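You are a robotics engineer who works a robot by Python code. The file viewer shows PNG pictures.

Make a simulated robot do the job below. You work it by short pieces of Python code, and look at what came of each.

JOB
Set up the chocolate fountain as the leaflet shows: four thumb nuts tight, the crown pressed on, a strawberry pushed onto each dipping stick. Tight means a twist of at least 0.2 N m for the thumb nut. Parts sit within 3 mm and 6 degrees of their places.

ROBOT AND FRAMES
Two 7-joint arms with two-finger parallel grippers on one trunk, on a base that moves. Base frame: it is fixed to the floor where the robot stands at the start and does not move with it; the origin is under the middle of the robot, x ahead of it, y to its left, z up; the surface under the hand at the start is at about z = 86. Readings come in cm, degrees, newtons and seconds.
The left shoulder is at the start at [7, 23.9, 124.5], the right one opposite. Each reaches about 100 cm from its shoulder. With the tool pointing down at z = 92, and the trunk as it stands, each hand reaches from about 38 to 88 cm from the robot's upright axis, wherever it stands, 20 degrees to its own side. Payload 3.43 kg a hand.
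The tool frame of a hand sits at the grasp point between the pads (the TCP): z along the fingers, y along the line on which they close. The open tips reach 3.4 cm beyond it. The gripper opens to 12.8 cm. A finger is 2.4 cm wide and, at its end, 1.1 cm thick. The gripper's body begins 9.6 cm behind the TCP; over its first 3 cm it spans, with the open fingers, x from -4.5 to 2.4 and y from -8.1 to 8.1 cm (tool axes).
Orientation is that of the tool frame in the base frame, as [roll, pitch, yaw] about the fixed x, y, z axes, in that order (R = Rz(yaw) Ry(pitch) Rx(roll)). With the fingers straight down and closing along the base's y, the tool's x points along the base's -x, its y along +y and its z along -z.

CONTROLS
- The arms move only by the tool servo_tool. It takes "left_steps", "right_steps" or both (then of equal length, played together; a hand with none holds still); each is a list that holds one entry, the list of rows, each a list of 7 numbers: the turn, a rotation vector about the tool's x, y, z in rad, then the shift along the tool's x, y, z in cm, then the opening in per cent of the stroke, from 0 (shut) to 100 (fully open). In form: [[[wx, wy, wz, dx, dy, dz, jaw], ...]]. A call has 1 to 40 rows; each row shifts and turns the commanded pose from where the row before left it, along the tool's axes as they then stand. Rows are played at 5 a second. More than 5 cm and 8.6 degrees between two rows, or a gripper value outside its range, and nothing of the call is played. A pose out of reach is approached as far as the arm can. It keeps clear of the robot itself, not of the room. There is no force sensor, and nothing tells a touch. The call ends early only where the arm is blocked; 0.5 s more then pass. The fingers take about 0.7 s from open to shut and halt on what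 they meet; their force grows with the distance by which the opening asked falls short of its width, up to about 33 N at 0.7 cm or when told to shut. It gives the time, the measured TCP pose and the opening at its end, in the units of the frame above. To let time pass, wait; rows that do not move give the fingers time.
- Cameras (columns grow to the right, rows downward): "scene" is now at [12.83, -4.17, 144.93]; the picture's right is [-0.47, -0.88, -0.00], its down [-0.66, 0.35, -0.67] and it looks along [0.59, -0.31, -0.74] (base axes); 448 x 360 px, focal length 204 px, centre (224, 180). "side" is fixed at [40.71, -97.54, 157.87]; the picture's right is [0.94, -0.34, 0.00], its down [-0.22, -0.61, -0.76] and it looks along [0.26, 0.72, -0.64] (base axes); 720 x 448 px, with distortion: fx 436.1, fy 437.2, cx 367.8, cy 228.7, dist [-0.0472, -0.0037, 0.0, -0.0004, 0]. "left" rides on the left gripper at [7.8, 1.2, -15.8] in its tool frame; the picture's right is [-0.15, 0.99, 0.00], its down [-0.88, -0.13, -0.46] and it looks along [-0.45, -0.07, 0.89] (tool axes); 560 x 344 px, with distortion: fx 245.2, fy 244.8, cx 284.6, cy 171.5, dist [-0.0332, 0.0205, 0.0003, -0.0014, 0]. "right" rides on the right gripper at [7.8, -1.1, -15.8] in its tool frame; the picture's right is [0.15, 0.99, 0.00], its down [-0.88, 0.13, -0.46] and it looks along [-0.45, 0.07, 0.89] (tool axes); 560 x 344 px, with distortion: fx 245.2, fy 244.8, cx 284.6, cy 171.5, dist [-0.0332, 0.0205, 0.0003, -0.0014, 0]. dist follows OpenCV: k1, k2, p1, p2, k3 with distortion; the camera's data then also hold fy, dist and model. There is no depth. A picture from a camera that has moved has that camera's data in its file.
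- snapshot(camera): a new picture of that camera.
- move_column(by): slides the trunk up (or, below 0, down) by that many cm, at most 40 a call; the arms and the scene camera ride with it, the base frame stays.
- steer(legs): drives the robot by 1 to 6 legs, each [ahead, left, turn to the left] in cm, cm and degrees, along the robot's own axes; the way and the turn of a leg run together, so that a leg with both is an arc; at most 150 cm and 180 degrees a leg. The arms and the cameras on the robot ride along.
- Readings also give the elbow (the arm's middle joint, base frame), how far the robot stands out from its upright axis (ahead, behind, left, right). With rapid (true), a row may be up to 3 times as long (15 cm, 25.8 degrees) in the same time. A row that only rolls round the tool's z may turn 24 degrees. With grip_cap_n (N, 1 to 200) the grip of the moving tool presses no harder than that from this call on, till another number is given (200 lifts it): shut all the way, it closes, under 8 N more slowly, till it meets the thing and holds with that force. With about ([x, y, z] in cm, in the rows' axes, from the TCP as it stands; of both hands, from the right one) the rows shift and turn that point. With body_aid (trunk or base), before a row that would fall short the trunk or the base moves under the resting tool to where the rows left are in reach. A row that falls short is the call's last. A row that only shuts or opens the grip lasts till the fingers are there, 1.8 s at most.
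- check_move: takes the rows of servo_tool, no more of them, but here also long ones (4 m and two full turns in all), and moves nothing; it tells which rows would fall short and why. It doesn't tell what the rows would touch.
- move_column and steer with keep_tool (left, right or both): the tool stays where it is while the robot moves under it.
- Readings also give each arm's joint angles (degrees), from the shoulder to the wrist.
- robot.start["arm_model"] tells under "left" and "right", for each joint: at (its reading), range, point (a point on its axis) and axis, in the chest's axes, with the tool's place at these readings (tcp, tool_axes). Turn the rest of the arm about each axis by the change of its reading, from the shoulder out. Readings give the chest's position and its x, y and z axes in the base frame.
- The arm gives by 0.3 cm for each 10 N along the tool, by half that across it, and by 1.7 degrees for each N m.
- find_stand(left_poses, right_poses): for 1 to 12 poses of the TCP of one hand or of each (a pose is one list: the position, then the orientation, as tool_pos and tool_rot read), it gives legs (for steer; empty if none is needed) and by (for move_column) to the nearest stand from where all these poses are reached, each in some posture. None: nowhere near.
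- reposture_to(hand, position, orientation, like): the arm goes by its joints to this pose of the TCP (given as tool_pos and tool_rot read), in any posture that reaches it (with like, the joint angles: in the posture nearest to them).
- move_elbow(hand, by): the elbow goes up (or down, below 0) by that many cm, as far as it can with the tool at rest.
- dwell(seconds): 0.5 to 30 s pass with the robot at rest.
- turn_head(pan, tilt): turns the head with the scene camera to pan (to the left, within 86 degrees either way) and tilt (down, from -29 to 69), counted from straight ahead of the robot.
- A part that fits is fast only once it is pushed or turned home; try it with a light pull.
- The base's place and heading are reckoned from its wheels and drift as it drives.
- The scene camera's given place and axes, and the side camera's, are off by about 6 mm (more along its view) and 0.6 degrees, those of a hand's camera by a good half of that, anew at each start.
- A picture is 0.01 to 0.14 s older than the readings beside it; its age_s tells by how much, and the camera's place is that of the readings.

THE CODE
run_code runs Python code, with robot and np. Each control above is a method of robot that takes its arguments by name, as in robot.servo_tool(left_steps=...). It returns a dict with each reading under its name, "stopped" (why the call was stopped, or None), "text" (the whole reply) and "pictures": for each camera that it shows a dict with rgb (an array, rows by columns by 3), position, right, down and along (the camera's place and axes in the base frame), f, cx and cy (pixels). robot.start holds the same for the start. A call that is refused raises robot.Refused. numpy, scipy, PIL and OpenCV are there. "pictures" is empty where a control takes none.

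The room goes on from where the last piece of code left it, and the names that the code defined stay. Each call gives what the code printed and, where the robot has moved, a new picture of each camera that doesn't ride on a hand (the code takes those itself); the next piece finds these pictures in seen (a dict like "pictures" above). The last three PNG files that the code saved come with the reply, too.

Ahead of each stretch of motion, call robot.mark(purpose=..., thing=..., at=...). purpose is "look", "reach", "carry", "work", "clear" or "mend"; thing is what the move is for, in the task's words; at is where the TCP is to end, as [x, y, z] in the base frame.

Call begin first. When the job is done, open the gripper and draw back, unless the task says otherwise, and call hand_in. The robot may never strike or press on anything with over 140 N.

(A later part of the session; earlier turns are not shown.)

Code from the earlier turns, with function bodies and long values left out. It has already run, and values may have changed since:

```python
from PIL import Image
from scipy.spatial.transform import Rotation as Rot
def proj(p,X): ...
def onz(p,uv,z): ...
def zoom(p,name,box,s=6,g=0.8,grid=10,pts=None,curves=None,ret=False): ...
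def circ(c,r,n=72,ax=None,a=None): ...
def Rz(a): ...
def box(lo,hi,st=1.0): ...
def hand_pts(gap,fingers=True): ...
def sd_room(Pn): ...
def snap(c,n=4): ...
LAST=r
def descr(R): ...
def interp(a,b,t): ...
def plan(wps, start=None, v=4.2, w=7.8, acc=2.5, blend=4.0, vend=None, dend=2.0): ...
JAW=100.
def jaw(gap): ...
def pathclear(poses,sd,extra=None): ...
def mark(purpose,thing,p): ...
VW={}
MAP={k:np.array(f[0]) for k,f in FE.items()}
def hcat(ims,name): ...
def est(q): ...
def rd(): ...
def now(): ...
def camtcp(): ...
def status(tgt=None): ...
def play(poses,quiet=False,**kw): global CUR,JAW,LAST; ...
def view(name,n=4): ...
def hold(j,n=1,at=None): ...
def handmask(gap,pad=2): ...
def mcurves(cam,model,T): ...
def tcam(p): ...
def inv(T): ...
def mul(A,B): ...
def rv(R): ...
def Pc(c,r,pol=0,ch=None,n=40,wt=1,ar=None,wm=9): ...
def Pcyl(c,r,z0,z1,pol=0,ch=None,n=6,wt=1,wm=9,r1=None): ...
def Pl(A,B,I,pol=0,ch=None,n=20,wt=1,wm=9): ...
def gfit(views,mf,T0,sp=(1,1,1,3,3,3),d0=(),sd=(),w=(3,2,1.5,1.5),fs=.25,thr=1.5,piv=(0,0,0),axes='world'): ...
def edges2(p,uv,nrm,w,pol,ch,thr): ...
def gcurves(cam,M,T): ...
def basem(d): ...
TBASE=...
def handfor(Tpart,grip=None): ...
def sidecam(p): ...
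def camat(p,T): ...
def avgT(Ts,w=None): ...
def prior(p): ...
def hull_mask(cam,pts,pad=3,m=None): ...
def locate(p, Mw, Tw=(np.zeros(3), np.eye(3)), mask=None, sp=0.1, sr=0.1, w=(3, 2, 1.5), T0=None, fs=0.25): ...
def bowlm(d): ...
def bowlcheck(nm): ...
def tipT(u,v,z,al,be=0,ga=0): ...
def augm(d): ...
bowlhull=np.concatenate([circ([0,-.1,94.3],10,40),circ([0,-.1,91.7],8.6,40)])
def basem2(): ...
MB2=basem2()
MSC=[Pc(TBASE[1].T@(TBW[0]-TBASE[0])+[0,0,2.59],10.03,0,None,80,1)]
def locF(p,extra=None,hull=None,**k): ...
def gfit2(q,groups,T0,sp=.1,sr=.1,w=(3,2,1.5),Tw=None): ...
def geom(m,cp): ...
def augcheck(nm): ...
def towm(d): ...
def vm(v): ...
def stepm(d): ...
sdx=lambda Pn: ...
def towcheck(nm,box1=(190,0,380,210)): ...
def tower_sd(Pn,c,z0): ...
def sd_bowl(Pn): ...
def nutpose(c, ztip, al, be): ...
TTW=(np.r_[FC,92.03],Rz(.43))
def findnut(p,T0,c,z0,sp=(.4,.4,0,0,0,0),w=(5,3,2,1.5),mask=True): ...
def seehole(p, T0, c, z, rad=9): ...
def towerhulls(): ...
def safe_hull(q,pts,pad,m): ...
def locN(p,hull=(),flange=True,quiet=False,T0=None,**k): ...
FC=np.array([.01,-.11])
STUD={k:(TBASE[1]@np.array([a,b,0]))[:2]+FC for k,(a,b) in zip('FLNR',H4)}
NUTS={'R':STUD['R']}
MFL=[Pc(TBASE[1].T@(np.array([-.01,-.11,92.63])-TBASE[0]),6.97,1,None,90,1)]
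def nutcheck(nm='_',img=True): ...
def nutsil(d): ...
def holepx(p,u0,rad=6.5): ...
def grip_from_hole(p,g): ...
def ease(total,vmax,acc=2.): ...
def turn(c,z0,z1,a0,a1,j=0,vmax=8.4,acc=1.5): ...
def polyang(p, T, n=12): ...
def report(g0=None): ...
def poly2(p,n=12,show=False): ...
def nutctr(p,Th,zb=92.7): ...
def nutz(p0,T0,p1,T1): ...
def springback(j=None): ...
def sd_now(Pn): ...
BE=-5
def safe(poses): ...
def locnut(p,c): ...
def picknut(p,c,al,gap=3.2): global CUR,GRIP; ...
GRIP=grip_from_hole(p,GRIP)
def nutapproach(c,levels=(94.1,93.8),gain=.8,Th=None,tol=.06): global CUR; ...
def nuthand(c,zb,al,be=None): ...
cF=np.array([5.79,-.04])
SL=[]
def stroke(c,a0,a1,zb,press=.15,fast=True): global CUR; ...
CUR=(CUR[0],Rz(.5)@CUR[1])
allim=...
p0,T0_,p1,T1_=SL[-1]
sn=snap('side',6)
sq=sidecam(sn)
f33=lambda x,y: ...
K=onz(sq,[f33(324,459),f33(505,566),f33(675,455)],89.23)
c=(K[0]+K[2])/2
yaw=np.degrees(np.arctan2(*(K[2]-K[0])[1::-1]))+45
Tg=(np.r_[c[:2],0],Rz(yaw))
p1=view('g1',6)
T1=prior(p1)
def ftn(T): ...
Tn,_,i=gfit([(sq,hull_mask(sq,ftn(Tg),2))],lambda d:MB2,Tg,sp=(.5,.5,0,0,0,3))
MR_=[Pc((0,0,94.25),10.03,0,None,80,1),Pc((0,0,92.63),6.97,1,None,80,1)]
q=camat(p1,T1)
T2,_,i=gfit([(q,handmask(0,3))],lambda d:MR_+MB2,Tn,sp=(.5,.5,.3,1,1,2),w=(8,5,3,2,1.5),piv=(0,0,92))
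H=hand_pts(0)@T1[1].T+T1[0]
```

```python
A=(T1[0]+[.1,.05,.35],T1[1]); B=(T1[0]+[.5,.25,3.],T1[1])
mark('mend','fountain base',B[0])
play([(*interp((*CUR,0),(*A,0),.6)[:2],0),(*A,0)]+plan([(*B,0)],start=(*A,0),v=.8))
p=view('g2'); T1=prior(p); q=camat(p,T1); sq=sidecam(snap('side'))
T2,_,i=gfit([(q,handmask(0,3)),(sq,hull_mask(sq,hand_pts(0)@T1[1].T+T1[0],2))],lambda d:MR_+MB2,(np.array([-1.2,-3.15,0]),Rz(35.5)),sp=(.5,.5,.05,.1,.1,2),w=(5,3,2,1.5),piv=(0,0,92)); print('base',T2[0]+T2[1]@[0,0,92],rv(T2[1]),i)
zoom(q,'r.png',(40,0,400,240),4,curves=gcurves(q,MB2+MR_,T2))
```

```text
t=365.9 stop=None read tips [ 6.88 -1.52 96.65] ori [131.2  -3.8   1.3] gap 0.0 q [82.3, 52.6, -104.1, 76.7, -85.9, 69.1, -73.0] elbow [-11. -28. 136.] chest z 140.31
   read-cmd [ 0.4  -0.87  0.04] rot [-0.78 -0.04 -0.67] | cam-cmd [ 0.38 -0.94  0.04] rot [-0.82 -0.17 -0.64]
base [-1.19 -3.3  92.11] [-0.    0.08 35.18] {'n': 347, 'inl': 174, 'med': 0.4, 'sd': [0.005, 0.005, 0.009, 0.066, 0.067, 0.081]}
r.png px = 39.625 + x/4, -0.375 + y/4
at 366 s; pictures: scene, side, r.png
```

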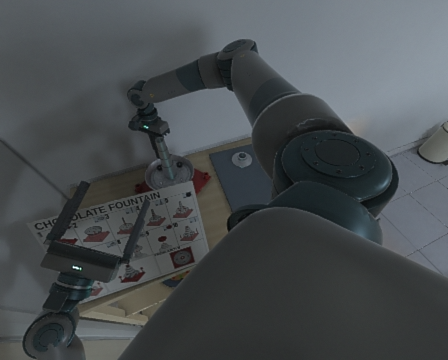

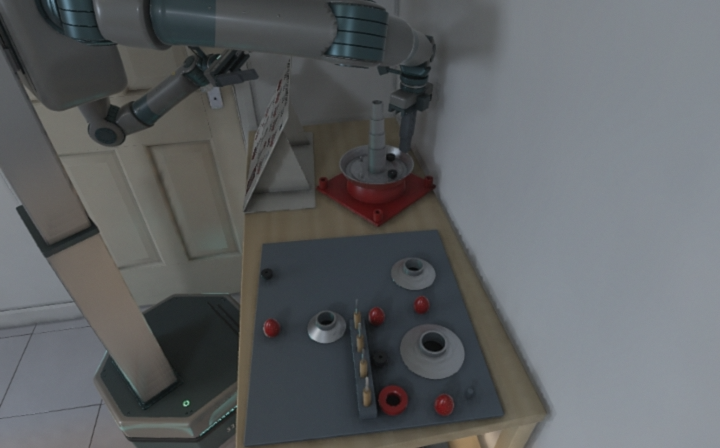

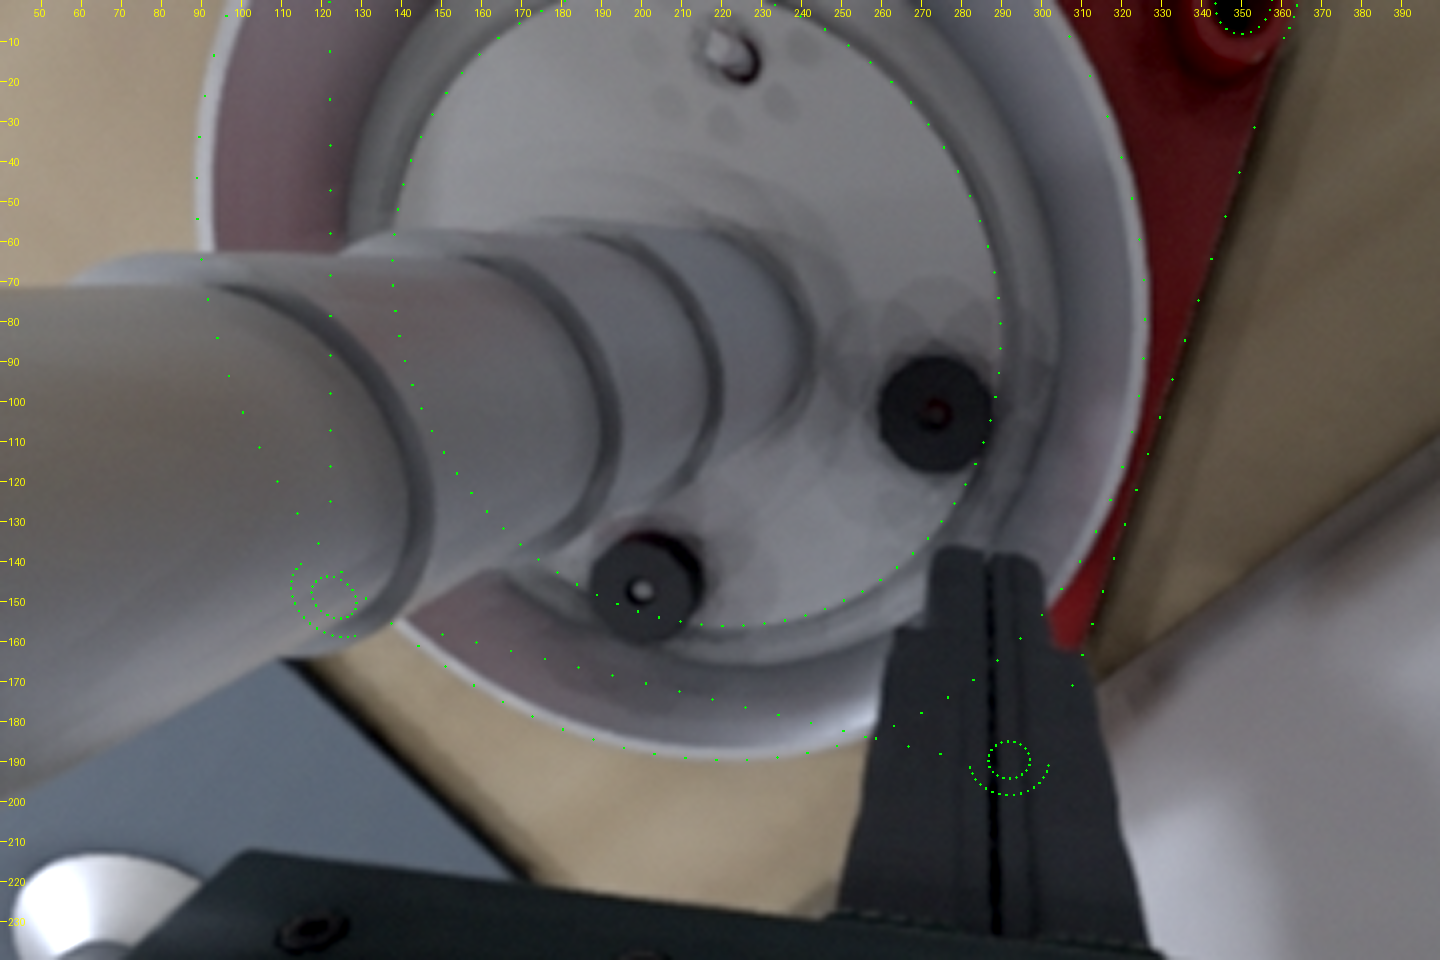

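```python
import inspect
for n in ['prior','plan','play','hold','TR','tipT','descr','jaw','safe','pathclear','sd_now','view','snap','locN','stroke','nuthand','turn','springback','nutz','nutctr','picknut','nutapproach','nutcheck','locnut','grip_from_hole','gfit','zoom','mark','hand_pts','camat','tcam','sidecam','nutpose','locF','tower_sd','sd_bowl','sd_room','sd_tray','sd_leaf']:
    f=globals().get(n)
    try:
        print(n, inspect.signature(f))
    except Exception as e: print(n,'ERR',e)
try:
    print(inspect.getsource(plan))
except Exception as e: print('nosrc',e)
print(descr(CUR), descr(prior(VW['g2'])), JAW)
print(list(VW.keys()))
print(LAST['text'] if isinstance(LAST,dict) and 'text' in LAST else type(LAST))
```

```text
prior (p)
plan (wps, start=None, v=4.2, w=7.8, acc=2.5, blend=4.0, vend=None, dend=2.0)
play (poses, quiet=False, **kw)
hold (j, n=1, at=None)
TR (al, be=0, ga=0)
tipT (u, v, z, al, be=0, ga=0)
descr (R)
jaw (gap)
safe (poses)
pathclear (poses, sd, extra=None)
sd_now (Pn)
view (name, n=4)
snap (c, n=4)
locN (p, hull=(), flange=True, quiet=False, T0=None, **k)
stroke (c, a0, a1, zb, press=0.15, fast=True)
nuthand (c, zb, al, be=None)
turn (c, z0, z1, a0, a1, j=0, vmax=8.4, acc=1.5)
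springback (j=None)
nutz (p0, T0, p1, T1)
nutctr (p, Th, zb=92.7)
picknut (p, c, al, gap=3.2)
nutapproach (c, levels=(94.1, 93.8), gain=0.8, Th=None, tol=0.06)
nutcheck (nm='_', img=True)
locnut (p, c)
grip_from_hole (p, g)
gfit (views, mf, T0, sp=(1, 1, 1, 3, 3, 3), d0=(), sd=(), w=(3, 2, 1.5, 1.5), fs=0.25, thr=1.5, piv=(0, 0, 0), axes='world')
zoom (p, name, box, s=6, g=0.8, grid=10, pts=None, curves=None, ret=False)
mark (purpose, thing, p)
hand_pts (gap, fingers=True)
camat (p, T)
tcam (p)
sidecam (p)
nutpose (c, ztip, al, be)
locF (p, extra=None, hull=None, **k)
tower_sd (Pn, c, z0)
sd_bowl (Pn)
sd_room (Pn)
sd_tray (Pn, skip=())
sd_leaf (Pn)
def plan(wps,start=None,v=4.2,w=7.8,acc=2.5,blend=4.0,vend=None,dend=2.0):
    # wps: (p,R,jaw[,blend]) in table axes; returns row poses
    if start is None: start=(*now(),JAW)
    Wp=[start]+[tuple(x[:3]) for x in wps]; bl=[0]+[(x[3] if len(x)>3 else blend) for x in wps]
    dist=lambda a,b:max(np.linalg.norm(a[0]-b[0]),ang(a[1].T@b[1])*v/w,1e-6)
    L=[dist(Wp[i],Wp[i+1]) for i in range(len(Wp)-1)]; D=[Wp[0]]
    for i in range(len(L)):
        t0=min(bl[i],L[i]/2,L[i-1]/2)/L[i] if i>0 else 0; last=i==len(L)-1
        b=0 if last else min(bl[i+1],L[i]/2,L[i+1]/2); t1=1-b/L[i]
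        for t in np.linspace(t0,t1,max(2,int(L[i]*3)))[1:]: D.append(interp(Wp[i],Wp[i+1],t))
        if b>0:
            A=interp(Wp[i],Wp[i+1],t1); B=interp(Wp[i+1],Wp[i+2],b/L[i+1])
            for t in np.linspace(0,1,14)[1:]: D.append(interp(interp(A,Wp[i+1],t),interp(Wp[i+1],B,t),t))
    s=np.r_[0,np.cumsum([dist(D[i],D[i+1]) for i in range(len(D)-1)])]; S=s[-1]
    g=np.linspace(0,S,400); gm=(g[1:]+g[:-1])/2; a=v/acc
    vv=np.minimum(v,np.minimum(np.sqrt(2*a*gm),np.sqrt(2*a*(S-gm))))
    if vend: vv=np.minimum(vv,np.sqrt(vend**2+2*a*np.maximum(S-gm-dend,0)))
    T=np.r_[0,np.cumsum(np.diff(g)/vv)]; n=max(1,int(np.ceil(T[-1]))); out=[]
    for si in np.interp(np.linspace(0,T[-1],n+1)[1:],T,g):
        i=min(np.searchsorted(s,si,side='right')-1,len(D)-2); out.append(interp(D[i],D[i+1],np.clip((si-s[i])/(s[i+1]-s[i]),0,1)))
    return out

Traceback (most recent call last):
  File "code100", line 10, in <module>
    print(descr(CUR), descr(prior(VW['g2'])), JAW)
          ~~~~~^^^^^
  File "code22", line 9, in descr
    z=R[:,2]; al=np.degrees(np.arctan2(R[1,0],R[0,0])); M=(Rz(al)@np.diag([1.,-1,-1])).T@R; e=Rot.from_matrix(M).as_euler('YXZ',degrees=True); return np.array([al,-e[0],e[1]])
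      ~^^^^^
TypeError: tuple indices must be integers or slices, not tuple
at 366 s; pictures: none, as the robot has not moved
```

```python
print(CUR[0],descr(CUR[1]), prior(VW['g2'])[0],descr(prior(VW['g2'])[1]), JAW)
print(list(VW.keys()))
print(TBASE,FC,STUD,NUTS,TTW)
print(LAST['text'])
```

```text
[  6.69  -0.76 100.  ] [131.91  -4.41   0.81] [  7.08  -1.67 100.04] [131.22  -3.74   1.26] 0.0
['a1', 'r1', 'a2', 'a3', 'a4', 'a5', 'b1', 'b1s', 'b2', 'b3', 'b4', 'c1', 'c2', 'c3', 'c4', 'c4s', 'c5', 'c6', 'c7', 'c7s', 'c7h', 'd1', 'd2', 'd3', 'd4', 'd5', 'd6', 'd7', 'e1', '_', 'e3', 'e4', 'e5', 'e6', 'e7', 'e8', 'e9', 'e10', 'e11', 'e12', 's0', 's1', 'f1', 'f2', 'f3', 'f4', 'f5', 'f6', 'g1', 'g2']
(array([ 0.02, -0.11,  0.  ]), array([[ 1.  , -0.01,  0.  ],
       [ 0.01,  1.  ,  0.  ],
       [ 0.  ,  0.  ,  1.  ]])) [ 0.01 -0.11] {'F': array([ 5.81, -0.07]), 'L': array([-0.03,  5.69]), 'N': array([-5.79, -0.15]), 'R': array([ 0.05, -5.91])} {'R': array([ 0.05, -5.91]), 'F': array([ 5.81, -0.07])} (array([ 0.04, -0.09, 92.03]), array([[ 1.  , -0.01,  0.  ],
       [ 0.01,  1.  ,  0.  ],
       [ 0.  ,  0.  ,  1.  ]]))
time: 365.9
left_tool_pos: [52.94, 15.15, 119.5]
left_tool_rot: [-45.3, -66.4, -179.4]
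left_finger_gap: 12.82
left_joint angles: [5.0, 7.7, -35.8, 122.8, -100.0, 32.7, -73.1]
left_elbow: [7.75, 39.69, 98.16]
right_tool_pos: [85.6, -3.51, 100.04]
right_tool_rot: [-178.7, -3.8, 121.9]
right_finger_gap: 0.0
right_joint angles: [82.3, 52.6, -104.1, 76.7, -85.9, 69.1, -73.0]
right_elbow: [63.97, -26.74, 135.73]
right joints allow a turn about the tool's z of: [240.0, -90.0]
trunk travel left (down, up): [-88.5, 5.5]
robot x, y, heading: [7.77, 8.41, 25.7]
stands out: [72.0, 29.9, 35.5, 63.8]
chest position: [8.34, 8.56, 140.31]
chest axes: [[0.9008, 0.4342, -0.0032], [-0.4342, 0.9008, 0.0016], [0.0036, 0.0, 1.0]]
head pan, tilt: [-57.9, 51.9]
at 366 s; pictures: none, as the robot has not moved
```

```python
CUR=prior(VW['g2'])
s=snap('side',4); h=view('h0',4)
Image.fromarray(np.clip(s['rgb'],0,255).astype(np.uint8)).resize((1440,896),Image.LANCZOS).save('s.png')
Image.fromarray(np.clip(h['rgb'],0,255).astype(np.uint8)).resize((1400,860),Image.LANCZOS).save('r.png')
```

```text
at 366 s; pictures: s.png, r.png
```

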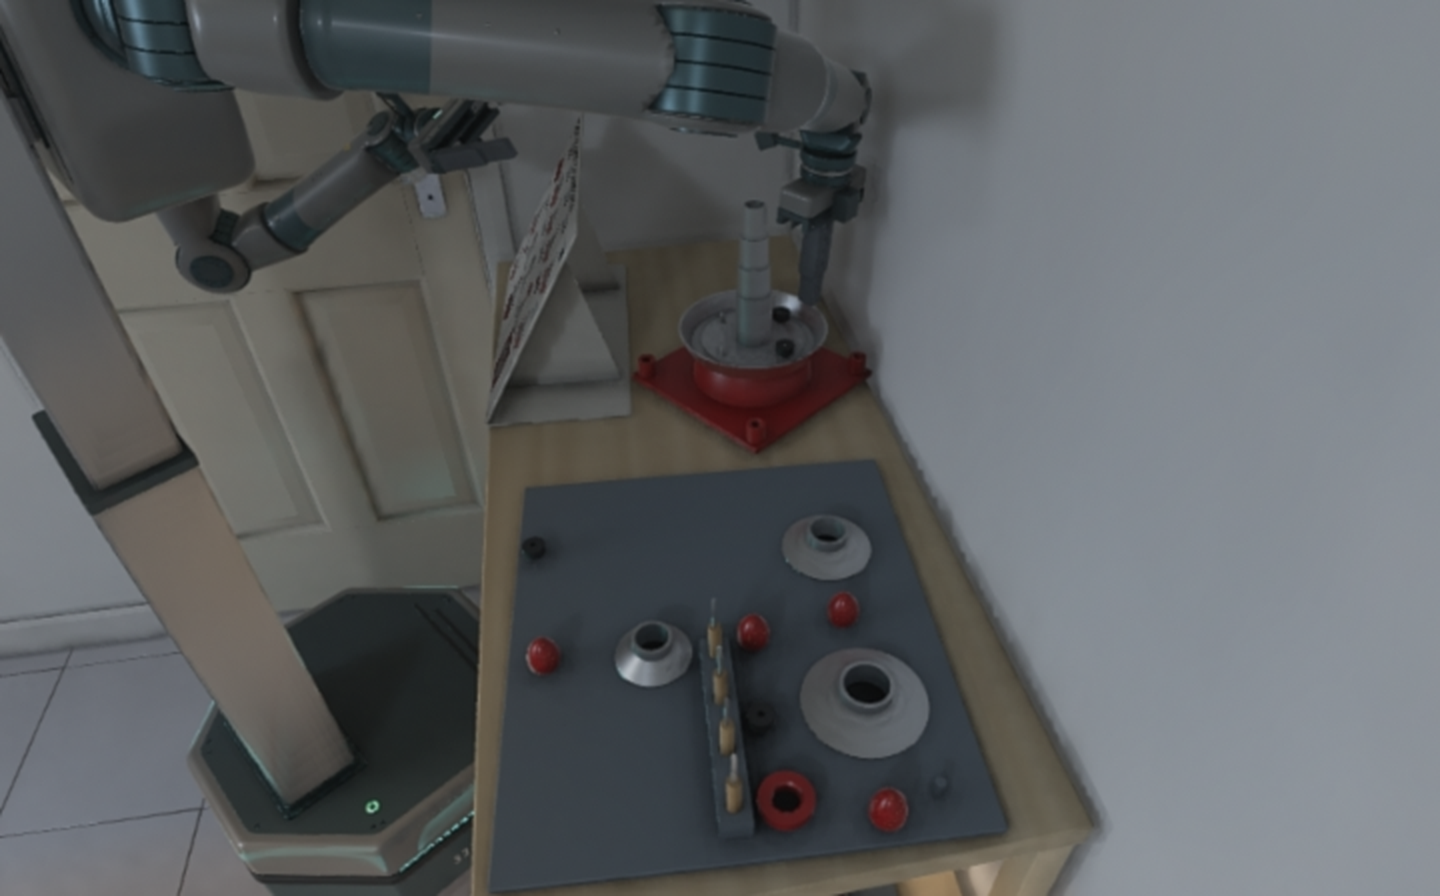

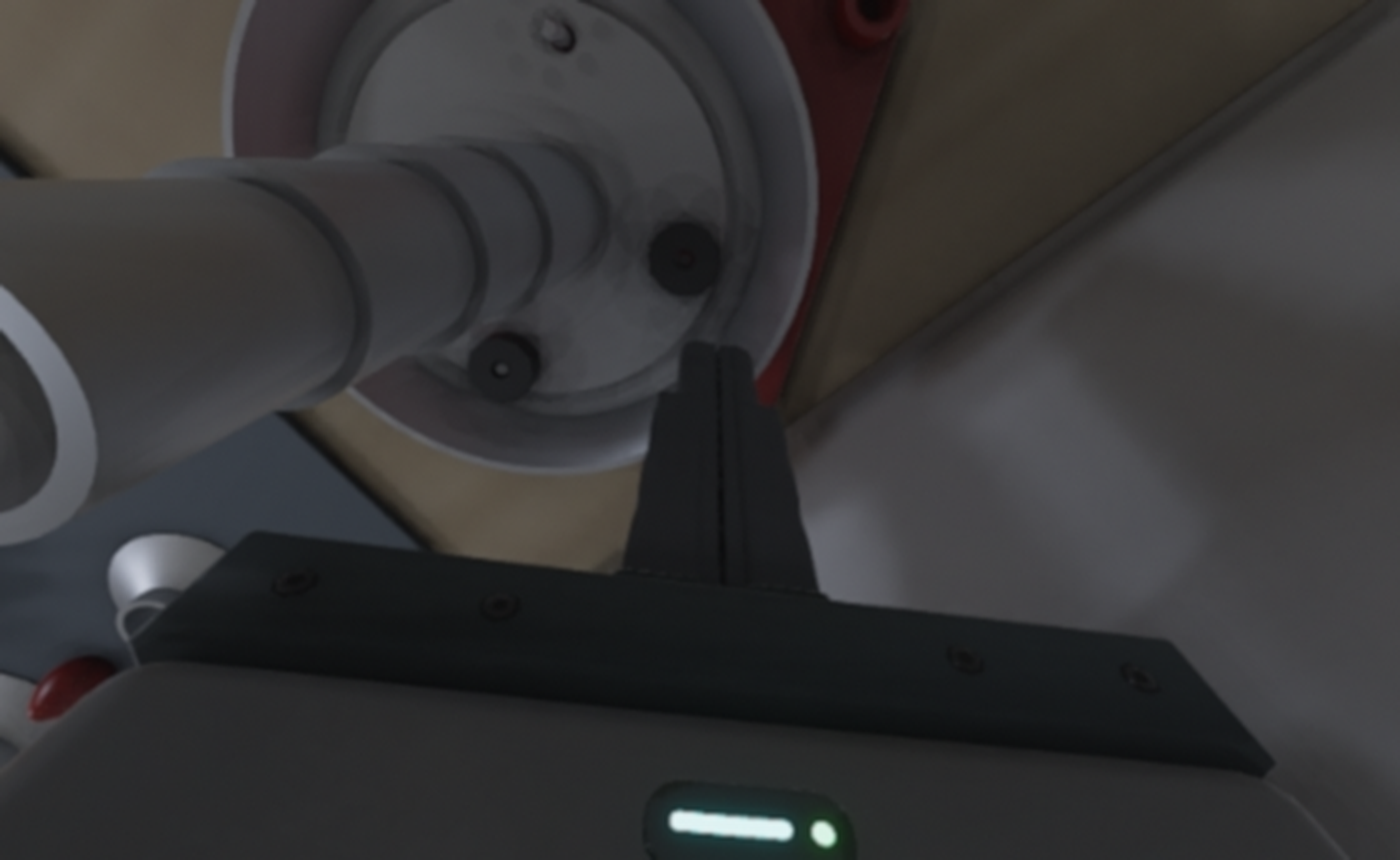

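```python
TB_old=TBASE; FC_old=FC.copy(); STUD_old=dict(STUD); TTW_old=TTW; bowlhull_old=bowlhull.copy()
def setbase(T):
    global TBASE,FC,STUD,NUTS,TTW,bowlhull
    D=mul(T,inv(TB_old)); f=lambda c:(D[0]+D[1]@np.r_[c,0])[:2]
    TBASE=T; FC=f(FC_old); STUD={k:f(c) for k,c in STUD_old.items()}; NUTS={k:STUD[k] for k in NUTS}; TTW=mul(D,TTW_old); bowlhull=bowlhull_old@D[1].T+D[0]
setbase((np.array([-1.19,-3.3,0]),Rz(35.2)))
print(FC,STUD)
p=VW['h0']; T0=prior(p); q=camat(p,T0); qs=sidecam(s)
m0=handmask(p['gap'],3)
for h_ in towerhulls(): m0=safe_hull(q,h_,6,m0)
T,_,i=gfit([(q,m0)],lambda d:MSC+MFL,TBASE,sp=(.5,.5,.1,0,0,0)); print('hand cam rim+flange',T[0],i)
T,_,i=gfit([(qs,None)],lambda d:MB2+MSC,TBASE,sp=(.5,.5,0,0,0,2)); print('side',T[0],rv(T[1]),i)
Th=locN(p,sp=.3,sr=.3)
q=camat(p,Th)
zoom(q,'r.png',(80,0,400,220),4,curves=gcurves(q,MB2+MSC+MFL,TBASE),pts=proj(q,np.array([[*STUD[k],94.35] for k in 'FRL'])),g=.7)
print(MSC,MFL)
print(GRIP,BE)
```

```text
[-1.2  -3.31] {'F': array([3.54, 0.04]), 'L': array([-4.54,  1.43]), 'N': array([-5.94, -6.65]), 'R': array([ 2.15, -8.05])}
hand cam rim+flange [-1.16 -3.29  0.17] {'n': 71, 'inl': 50, 'med': 0.1, 'sd': [0.005, 0.005, 0.012, 0.0, 0.0, 0.0]}
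side [-1.13 -3.29  0.  ] [ 0.    0.   35.16] {'n': 196, 'inl': 111, 'med': 0.36, 'sd': [0.017, 0.021, 0.0, 0.0, 0.0, 0.151]}
hand-prior [-0.02 -0.05 -0.15] [0.4  0.05 0.08] hand-cmd [-0.02 -0.05 -0.15] [0.4  0.05 0.08] 94 0.23
r.png px = 79.625 + x/4, -0.375 + y/4
[('c', array([ 0.06,  0.11, 94.25]), 10.03, 80, None, {'pol': 0, 'ch': None, 'wt': 1, 'wm': 9})] [('c', array([-0.03, -0.  , 92.63]), 6.97, 90, None, {'pol': 1, 'ch': None, 'wt': 1, 'wm': 9})]
(array([-0.14,  0.02,  4.03]), array([[-0.85, -0.53,  0.09],
       [-0.53,  0.85, -0.  ],
       [-0.07, -0.05, -1.  ]])) -5
at 366 s; pictures: r.png
```

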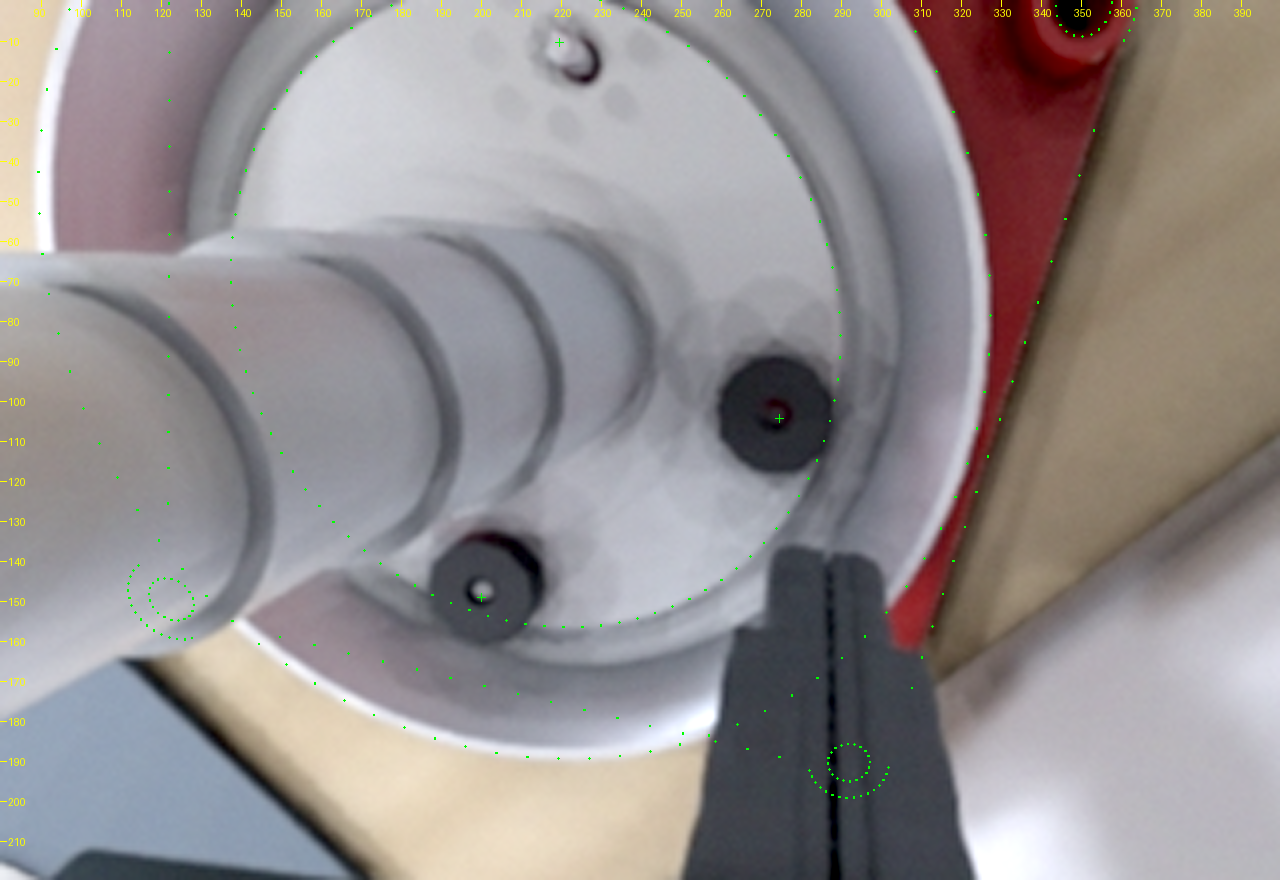

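```python
def fing(gap):
    g=gap/2; L=[]
    for s_ in (1,-1):
        L.append(box([-1.2,g,-.4],[1.2,g+1.1,3.4],.2)*[1,s_,1]); L.append(box([-1.3,g,-9.6],[1.3,g+1.7,-.4],.4)*[1,s_,1])
    return np.concatenate(L)
def wallcl(Pn):
    bc=(TBASE[0]+TBASE[1]@[.06,.11,0])[:2]
    r=np.hypot(Pn[:,0]-bc[0],Pn[:,1]-bc[1]); z=Pn[:,2]; m=z<94.5
    return (8.2+.66*(z[m]-92.06)-r[m]).min()
for key,face in (('F',215.2),('L',-54.8),('N',35.2),('R',125.2)):
  for zb,gap,amp in ((92.55,3.1,48),(92.7,3.1,48),(93.0,2.95,42),(93.1,2.95,42),(93.1,2.95,45),(93.1,3.1,42)):
    o=[];tz=[];tw=[]
    for a in np.linspace(face-amp,face+amp,15):
        P_,R_=nuthand(STUD[key],zb,a); X=fing(gap)@R_.T+P_; o.append(wallcl(X)); tz.append((P_+3.4*R_[:,2])[2]); tw.append(tower_sd(hand_pts(gap)@R_.T+P_,FC,92.03).min())
    print(key,zb,gap,amp,'wall',np.round([o[0],min(o),o[-1]],2),'tips z',round(tz[0],2),'tower',round(min(tw),2))
print(len(SL)); 
for x in SL[-6:]:
    print(descr(x[1][1]).round(1),x[1][0]+3.4*x[1][1][:,2],descr(x[3][1]).round(1),x[3][0]+3.4*x[3][1][:,2])
```

```text
F 92.55 3.1 48 wall [0.41 0.36 0.36] tips z 93.19 tower 0.66
F 92.7 3.1 48 wall [0.51 0.45 0.45] tips z 93.34 tower 0.66
F 93.0 2.95 42 wall [0.85 0.79 0.79] tips z 93.64 tower 0.94
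F 93.1 2.95 42 wall [0.91 0.85 0.85] tips z 93.74 tower 0.94
F 93.1 2.95 45 wall [0.87 0.81 0.81] tips z 93.74 tower 0.83
F 93.1 3.1 42 wall [0.86 0.79 0.79] tips z 93.74 tower 0.91
L 92.55 3.1 48 wall [0.43 0.42 0.42] tips z 93.19 tower 0.66
L 92.7 3.1 48 wall [0.53 0.52 0.52] tips z 93.34 tower 0.66
L 93.0 2.95 42 wall [0.86 0.85 0.85] tips z 93.64 tower 0.94
L 93.1 2.95 42 wall [0.93 0.92 0.92] tips z 93.74 tower 0.94
L 93.1 2.95 45 wall [0.89 0.88 0.88] tips z 93.74 tower 0.83
L 93.1 3.1 42 wall [0.87 0.86 0.86] tips z 93.74 tower 0.91
N 92.55 3.1 48 wall [0.25 0.24 0.24] tips z 93.19 tower 0.66
N 92.7 3.1 48 wall [0.35 0.34 0.34] tips z 93.34 tower 0.66
N 93.0 2.95 42 wall [0.68 0.68 0.68] tips z 93.64 tower 0.94
N 93.1 2.95 42 wall [0.74 0.74 0.74] tips z 93.74 tower 0.94
N 93.1 2.95 45 wall [0.71 0.7  0.7 ] tips z 93.74 tower 0.83
N 93.1 3.1 42 wall [0.69 0.69 0.69] tips z 93.74 tower 0.91
R 92.55 3.1 48 wall [0.23 0.18 0.18] tips z 93.19 tower 0.66
R 92.7 3.1 48 wall [0.33 0.28 0.28] tips z 93.34 tower 0.66
R 93.0 2.95 42 wall [0.66 0.61 0.61] tips z 93.64 tower 0.94
R 93.1 2.95 42 wall [0.73 0.68 0.68] tips z 93.74 tower 0.94
R 93.1 2.95 45 wall [0.69 0.64 0.64] tips z 93.74 tower 0.83
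R 93.1 3.1 42 wall [0.67 0.62 0.62] tips z 93.74 tower 0.91
19
[-132.9   -4.9    0. ] [ 5.72 -0.12 93.32] [132.2  -5.1   0. ] [ 5.71 -0.02 93.29]
[-133.    -5.1    0. ] [ 5.77 -0.08 93.27] [132.1  -5.2  -0.1] [ 5.75 -0.07 93.25]
[-132.9   -4.8    0.2] [ 5.73 -0.12 93.31] [132.1  -5.3  -0.3] [ 5.7  -0.03 93.29]
[-133.3   -5.2    0.2] [ 5.64 -0.23 93.19] [132.2  -5.1   0.1] [ 5.62  0.07 93.17]
[-133.2   -4.9   -0.2] [ 5.74 -0.03 93.27] [132.2  -5.3  -0.2] [ 5.72  0.04 93.26]
[-141.2   -7.3    1.6] [ 4.62 -1.51 93.47] [131.9  -4.4   0.8] [ 5.91 -0.74 93.63]
at 366 s; pictures: none, as the robot has not moved
```

```python
cF=STUD['F']
B=nuthand(cF,94.6,219)
mid=nuthand(cF+[.8,-.3],96.0,175)
ps=plan([(*mid,jaw(2.5),3),(*B,jaw(3.2))],v=3,w=8)
print(pathclear(ps,lambda X:np.minimum(tower_sd(X,FC,92.03),sd_room(X))))
mark('reach','thumb nut',B[0])
play(safe(ps))
p=view('_'); Th=locN(p); q=camat(p,Th)
u=holepx(p,proj(q,np.r_[cF,94.45])[0],rad=5.5); print('nut top at',onz(q,[u],94.45),cF)
zoom(q,'r.png',(200,40,380,200),5,curves=gcurves(q,MB2+MSC+MFL,TBASE),pts=proj(q,np.array([[*STUD[k],94.45] for k in 'FRL'])),g=.7)
```

```text
[0.6 1.1 1.8 2.  2.2 2.  1.9 1.9 2.1 2.2 2.3 2.4 2.4 2.3]
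t=369.4 stop=None read tips [ 3.48  0.07 95.24] ori [-140.8   -4.7    0.1] gap 3.2 q [81.7, 49.7, -105.5, 80.9, -90.0, 71.8, -152.6] elbow [-10. -26. 135.] chest z 140.58
   read-cmd [-0.03  0.1   0.  ] rot [ 0.11 -0.3   0.21] | cam-cmd [ 0.07  0.16 -0.04] rot [ 0.06 -0.35  0.23]
hand-prior [-0.11 -0.11 -0.03] [-0.02 -0.01  0.02] hand-cmd [-0.09  0.02 -0.04] [ 0.07 -0.33  0.23] 62 0.14
nut top at [ 3.91  0.38 94.45] [3.54 0.04]
r.png px = 199.6 + x/5, 39.6 + y/5
at 369 s; pictures: scene, side, r.png
```

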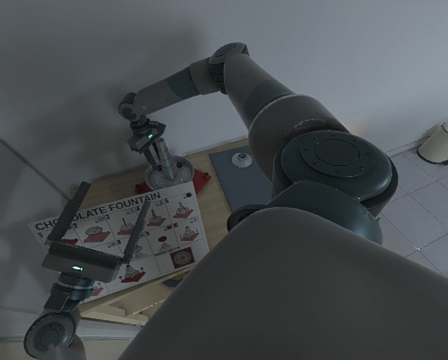

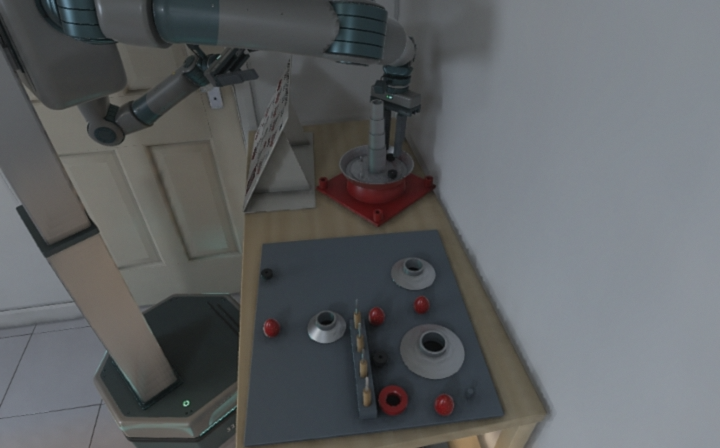

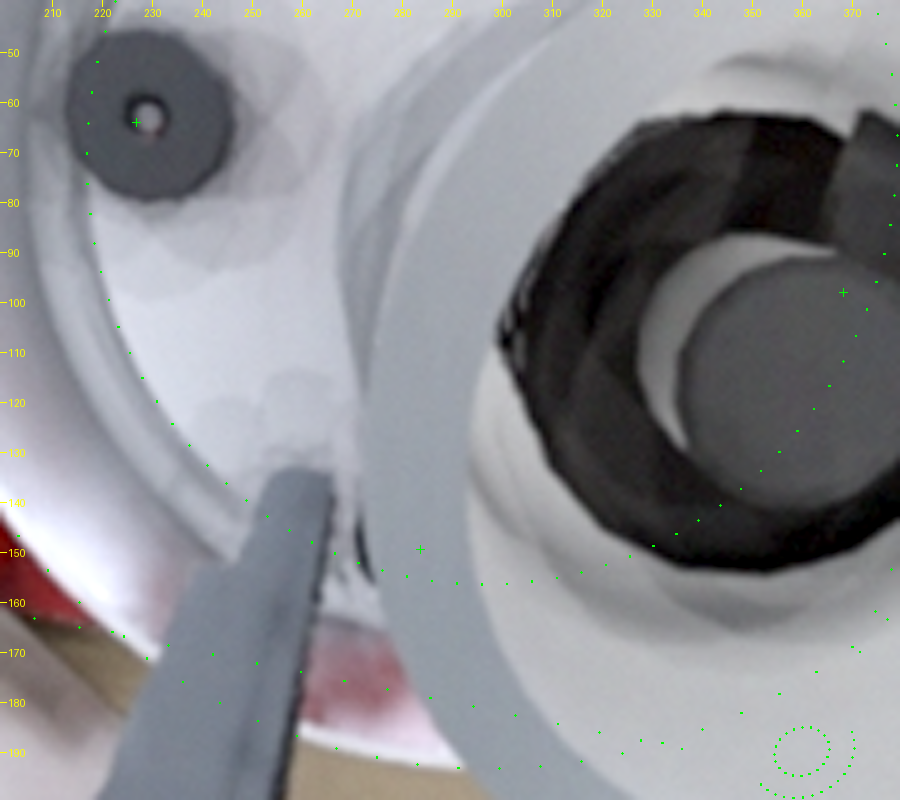

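```python
OFF=np.zeros(3)
def stroke2(c,a0,a1,zb,press=.12,first=None,track=True,gap=2.95):
    global CUR
    jo=jaw(gap)
    if first is None:
        afrom=descr(CUR[1])[0]; afrom=a1+((afrom-a1+180)%360-180)
        back=turn(c,zb,zb,afrom,a0,jo,vmax=8.4,acc=1.5); n=len(back)
        back=[(p+[0,0,.3*min(1,(i+1)/1.5,(n-1-i)/2)],R,j) for i,(p,R,j) in enumerate(back)]
        rows=hold(jo,1)+back
    else: rows=first
    play(rows+[(*rows[-1][:2],0)],quiet=True); short='out of reach' in LAST['text']
    if short or LAST['stopped']: print(LAST['text']); raise RuntimeError('short')
    g0=LAST['right_finger_gap']; p0=view('s0',2); Th0=locN(p0,quiet=True); e0=Th0[0]-CUR[0]; r0=rv(Th0[1]@CUR[1].T)
    rr=rv(prior(p0)[1]@CUR[1].T)
    if np.abs(rr).max()>1.6 or not 2.1<g0<2.65: print('ODD',rr,g0,e0); raise RuntimeError('odd')
    ps=turn(c,zb,zb,a0,a1,vmax=8.4,acc=1.5); ps=[(p-[0,0,press*min(1,(i+1)/3)],R,j) for i,(p,R,j) in enumerate(ps)]
    play(ps,quiet=True)
    p=view('s1',2); Th=locN(p,quiet=True); r1=rv(Th[1]@CUR[1].T); lag=r1[2]-r0[2]; e1=Th[0]-CUR[0]; dz=Th[0][2]-Th0[0][2]; SL.append((p0,Th0,p,Th))
    u1=nutctr(p,Th)[1]; u0=nutctr(p0,Th0)[1] if track else u1
    print(f"t={LAST['time']} gap {g0}->{p['gap']} err {e0}->{e1} dz {dz:.3f} yaw {r0[2]:.2f}->{r1[2]:.2f} px {u0.round(1)} shift {(u1-u0).round(1)} z {nutz(*SL[-1]) if track else 0} j7 {LAST['right_joint angles'][6]}")
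    done=lag>.7 or np.linalg.norm(u1-u0)>1.2 or bool(LAST['stopped']) or 'out of reach' in LAST['text'] or np.abs(r1).max()>1.6
    if not done: CUR=(CUR[0]+np.r_[.3*(e0+e1)[:2],.4*e0[2]],Rot.from_rotvec(np.radians(.2*(r0+r1))).as_matrix()@CUR[1])
    stroke2.Th=Th; stroke2.lag=lag; stroke2.dz=dz
    return done,[zoom(x,'',(255,120,315,180),6,ret=True,g=.5,grid=0) for x in (p0,p)]
CUR=avgT([CUR,Th],[.4,.6])
first=[(*nuthand(cF,z,a),jaw(3.1)) for z,a in ((94.45,223),(94.05,228),(93.55,232),(93.2,234),(93.1,234))]
mark('work','thumb nut',first[-1][0])
d,ims=stroke2(cF,234,173,93.1,first=safe(first),track=False); print(d); hcat(ims,'r.png')
```

```text
t=373.7 gap 2.44->2.44 err [-0.06  0.04 -0.02]->[ 0.01 -0.05  0.07] dz -0.035 yaw -0.01->0.39 px [284.6 153.4] shift [0. 0.] z 0 j7 -110.5
False
at 374 s; pictures: scene, side, r.png
```

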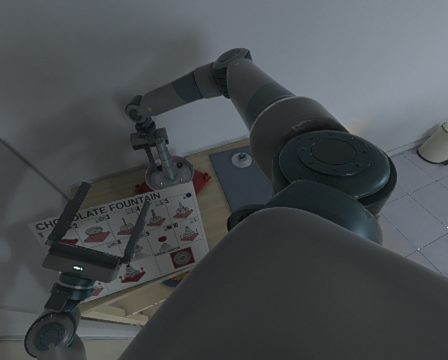

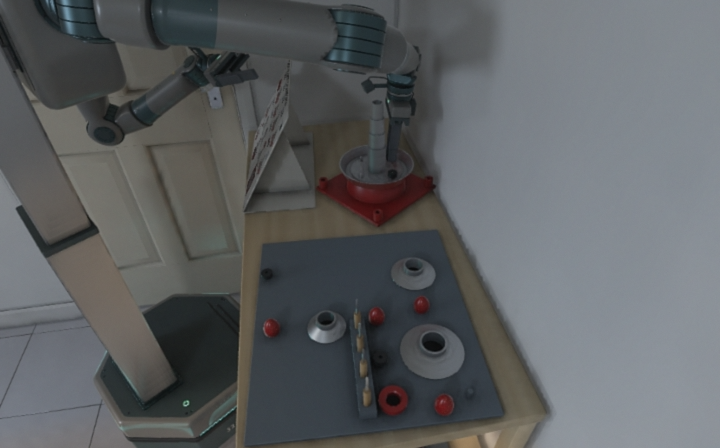

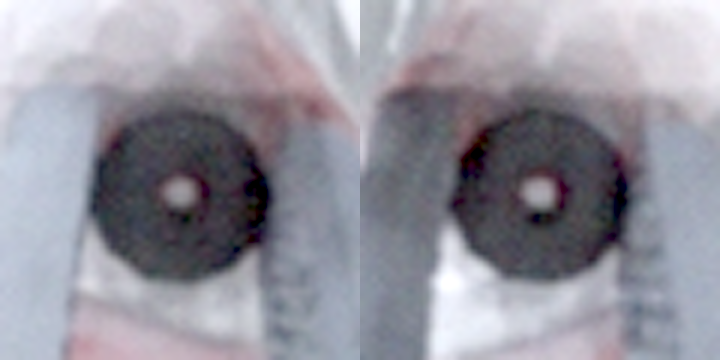

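```python
p0,T0_,p1,T1_=SL[-1]; print(nutctr(p0,T0_)[1],nutctr(p1,T1_)[1],nutz(*SL[-1]))
x=springback(jaw(2.95))
```

```text
[284.49 153.51] [284.55 153.39] [ 3.44 -0.01 92.8 ]
spring-back deg [-0.01 -0.06  0.23] (readings [ 0.01 -0.09  0.2 ] ) -> twist 0.13 N m shift [-0.04 -0.03  0.13] [79.0, 50.7, -103.7, 78.9, -87.7, 68.4, -110.5] [78.9, 50.7, -103.7, 78.9, -87.7, 68.3, -110.4]
at 374 s; pictures: scene, side
```

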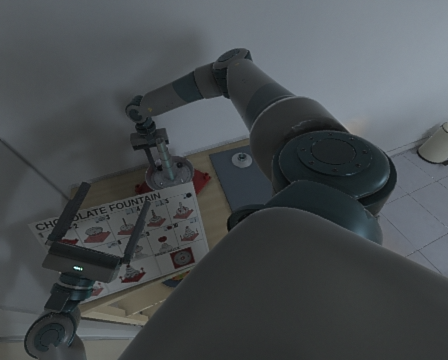

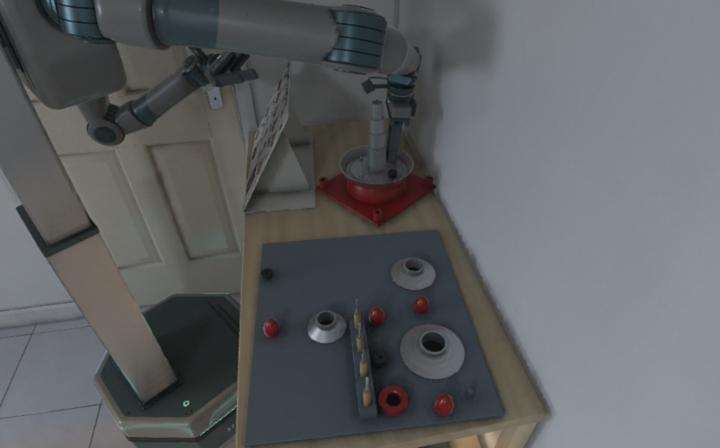

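```python
src=inspect.getsource(stroke2).replace("rows=hold(jo,1)+back","rows=(hold(jo,1) if JAW<jo-1 else [])+back")
import linecache
def redefine(src,name):
    fn='<%s>'%name; linecache.cache[fn]=(len(src),None,src.splitlines(True),fn); exec(compile(src,fn,'exec'),globals())
redefine(src,'stroke2')
d,ims=stroke2(cF,234,173,93.1); print(d); hcat(ims,'r.png')
x=springback(jaw(2.95))
```

```text
t=379.6 gap 2.47->2.47 err [-0.05  0.05 -0.09]->[ 0.03 -0.07 -0.  ] dz -0.029 yaw 0.20->0.14 px [284.4 153.5] shift [ 0.1 -0.1] z [ 3.43 -0.03 92.83] j7 -110.3
False
spring-back deg [0.24 0.36 0.21] (readings [0.17 0.38 0.15] ) -> twist 0.13 N m shift [-0.04 -0.05  0.01] [79.5, 50.8, -104.2, 79.2, -87.5, 68.3, -110.3] [79.6, 50.8, -104.3, 79.4, -87.9, 68.3, -109.7]
at 380 s; pictures: scene, side, r.png
```

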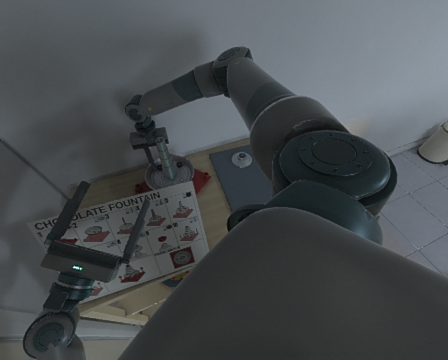

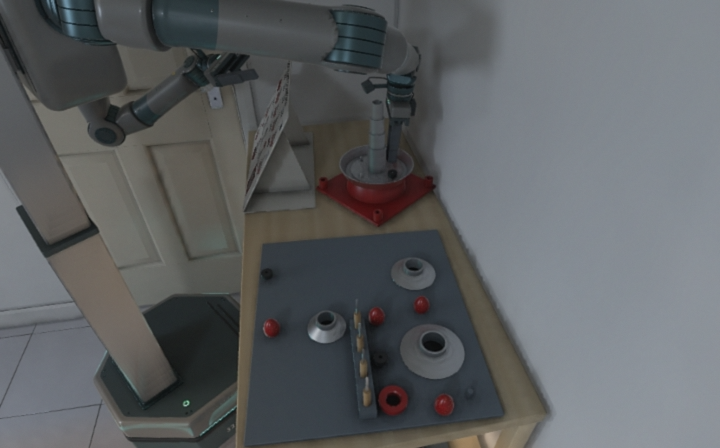

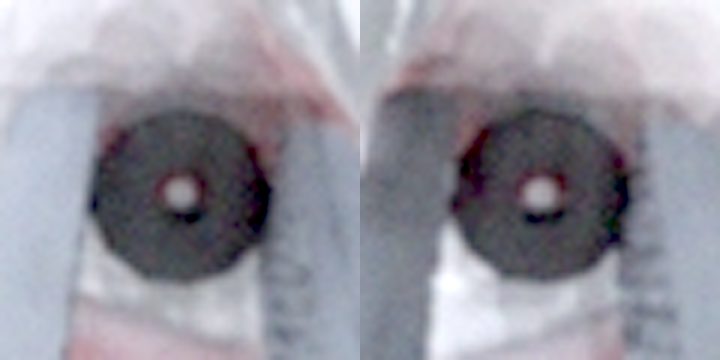

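```python
redefine(inspect.getsource(stroke2).replace("done=lag>.7 or","done=lag>.7 or dz<-.08 or"),'stroke2')
IM=[]
for k in range(6):
    d,ims=stroke2(cF,234,172,93.1); IM.append(ims[1])
    if d: break
print(d); hcat(IM[-4:],'r.png')
```

```text
t=385.6 gap 2.44->2.44 err [ 0.    0.13 -0.05]->[ 0.12 -0.07  0.03] dz -0.031 yaw -0.07->0.09 px [284.6 152. ] shift [-0.  -0.1] z [ 3.44 -0.03 92.77] j7 -109.0
t=391.2 gap 2.5->2.48 err [-0.04  0.08 -0.03]->[ 0.06 -0.04  0.07] dz -0.019 yaw 0.06->0.33 px [284.5 152.9] shift [-0.  -0.2] z [ 3.44 -0.02 92.76] j7 -109.4
t=396.8 gap 2.45->2.48 err [-0.03  0.11  0.08]->[ 0.08 -0.07  0.17] dz -0.033 yaw -0.04->0.14 px [284.5 151.9] shift [0.1 0.1] z [ 3.44 -0.02 92.74] j7 -109.3
t=402.6 gap 2.46->2.49 err [-0.04  0.05 -0.06]->[ 0.14 -0.07  0.02] dz -0.036 yaw -0.16->-0.02 px [284.5 152.9] shift [ 0.3 -1.5] z [ 3.46 -0.02 92.64] j7 -108.9
True
at 403 s; pictures: scene, side, r.png
```

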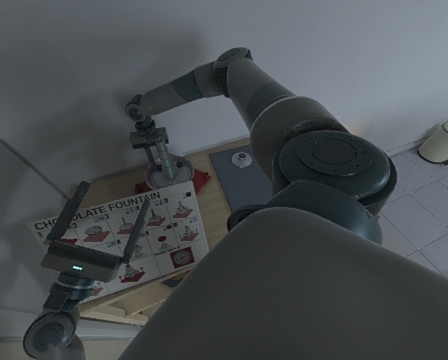

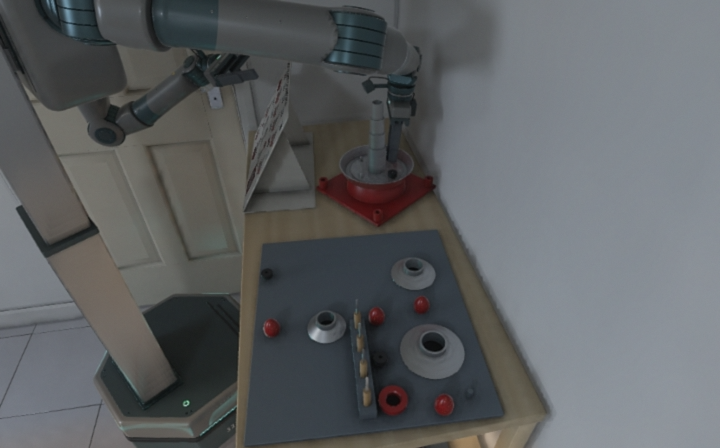

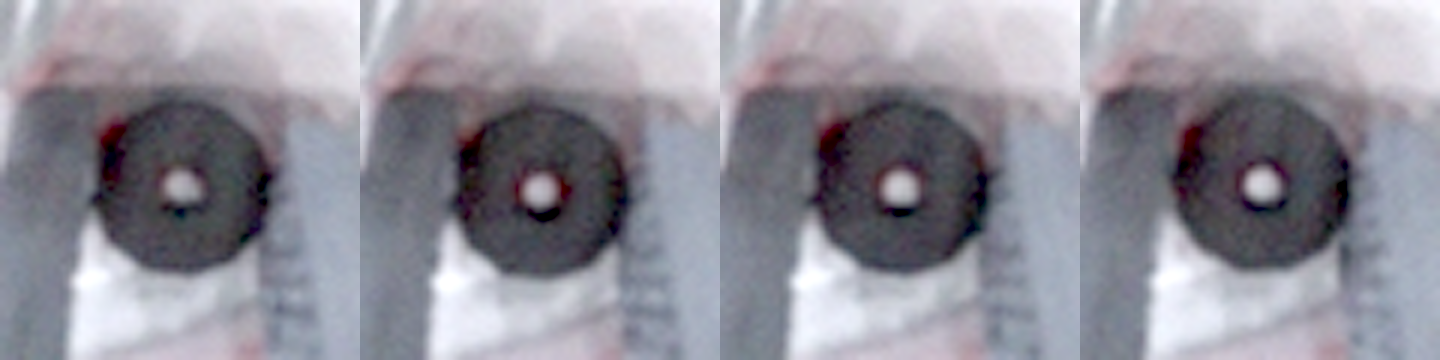

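```python
x=springback(jaw(2.95))
```

```text
spring-back deg [0.11 0.02 0.05] (readings [0.04 0.01 0.03] ) -> twist 0.03 N m shift [ 0.03 -0.09  0.07] [79.3, 50.8, -103.7, 79.2, -88.0, 68.5, -108.9] [79.3, 50.8, -103.7, 79.3, -88.0, 68.5, -108.8]
at 403 s; pictures: scene, side
```

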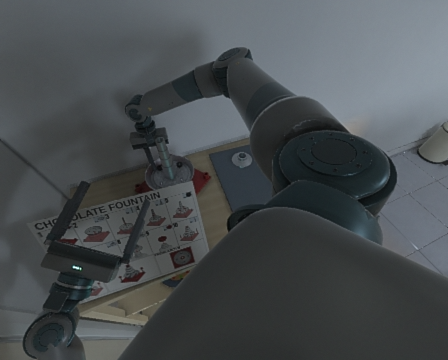

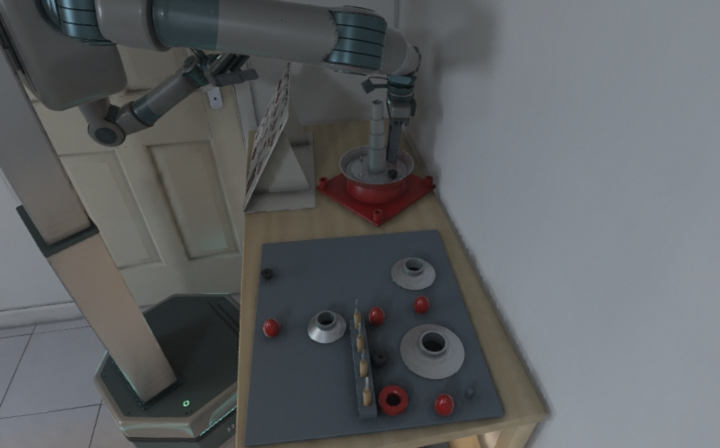

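```python
IM=[]
for k in range(4):
    d,ims=stroke2(cF,234,171,93.1); IM+=ims
    if d: break
print(d); hcat(IM[-4:],'r.png')
if d: x=springback(jaw(2.95))
```

```text
t=408.4 gap 2.5->2.49 err [-0.05  0.08  0.06]->[ 0.04 -0.06  0.07] dz -0.108 yaw -0.17->0.37 px [284.6 152.4] shift [0.  0.4] z [ 3.42 -0.03 92.79] j7 -107.9
True
spring-back deg [ 0.09 -0.04  0.48] (readings [ 0.01 -0.01  0.52] ) -> twist 0.28 N m shift [ 0.06 -0.1   0.06] [79.1, 50.9, -103.5, 79.6, -88.4, 68.7, -107.9] [79.0, 50.8, -103.4, 79.6, -88.3, 68.7, -107.4]
at 409 s; pictures: scene, side, r.png
```

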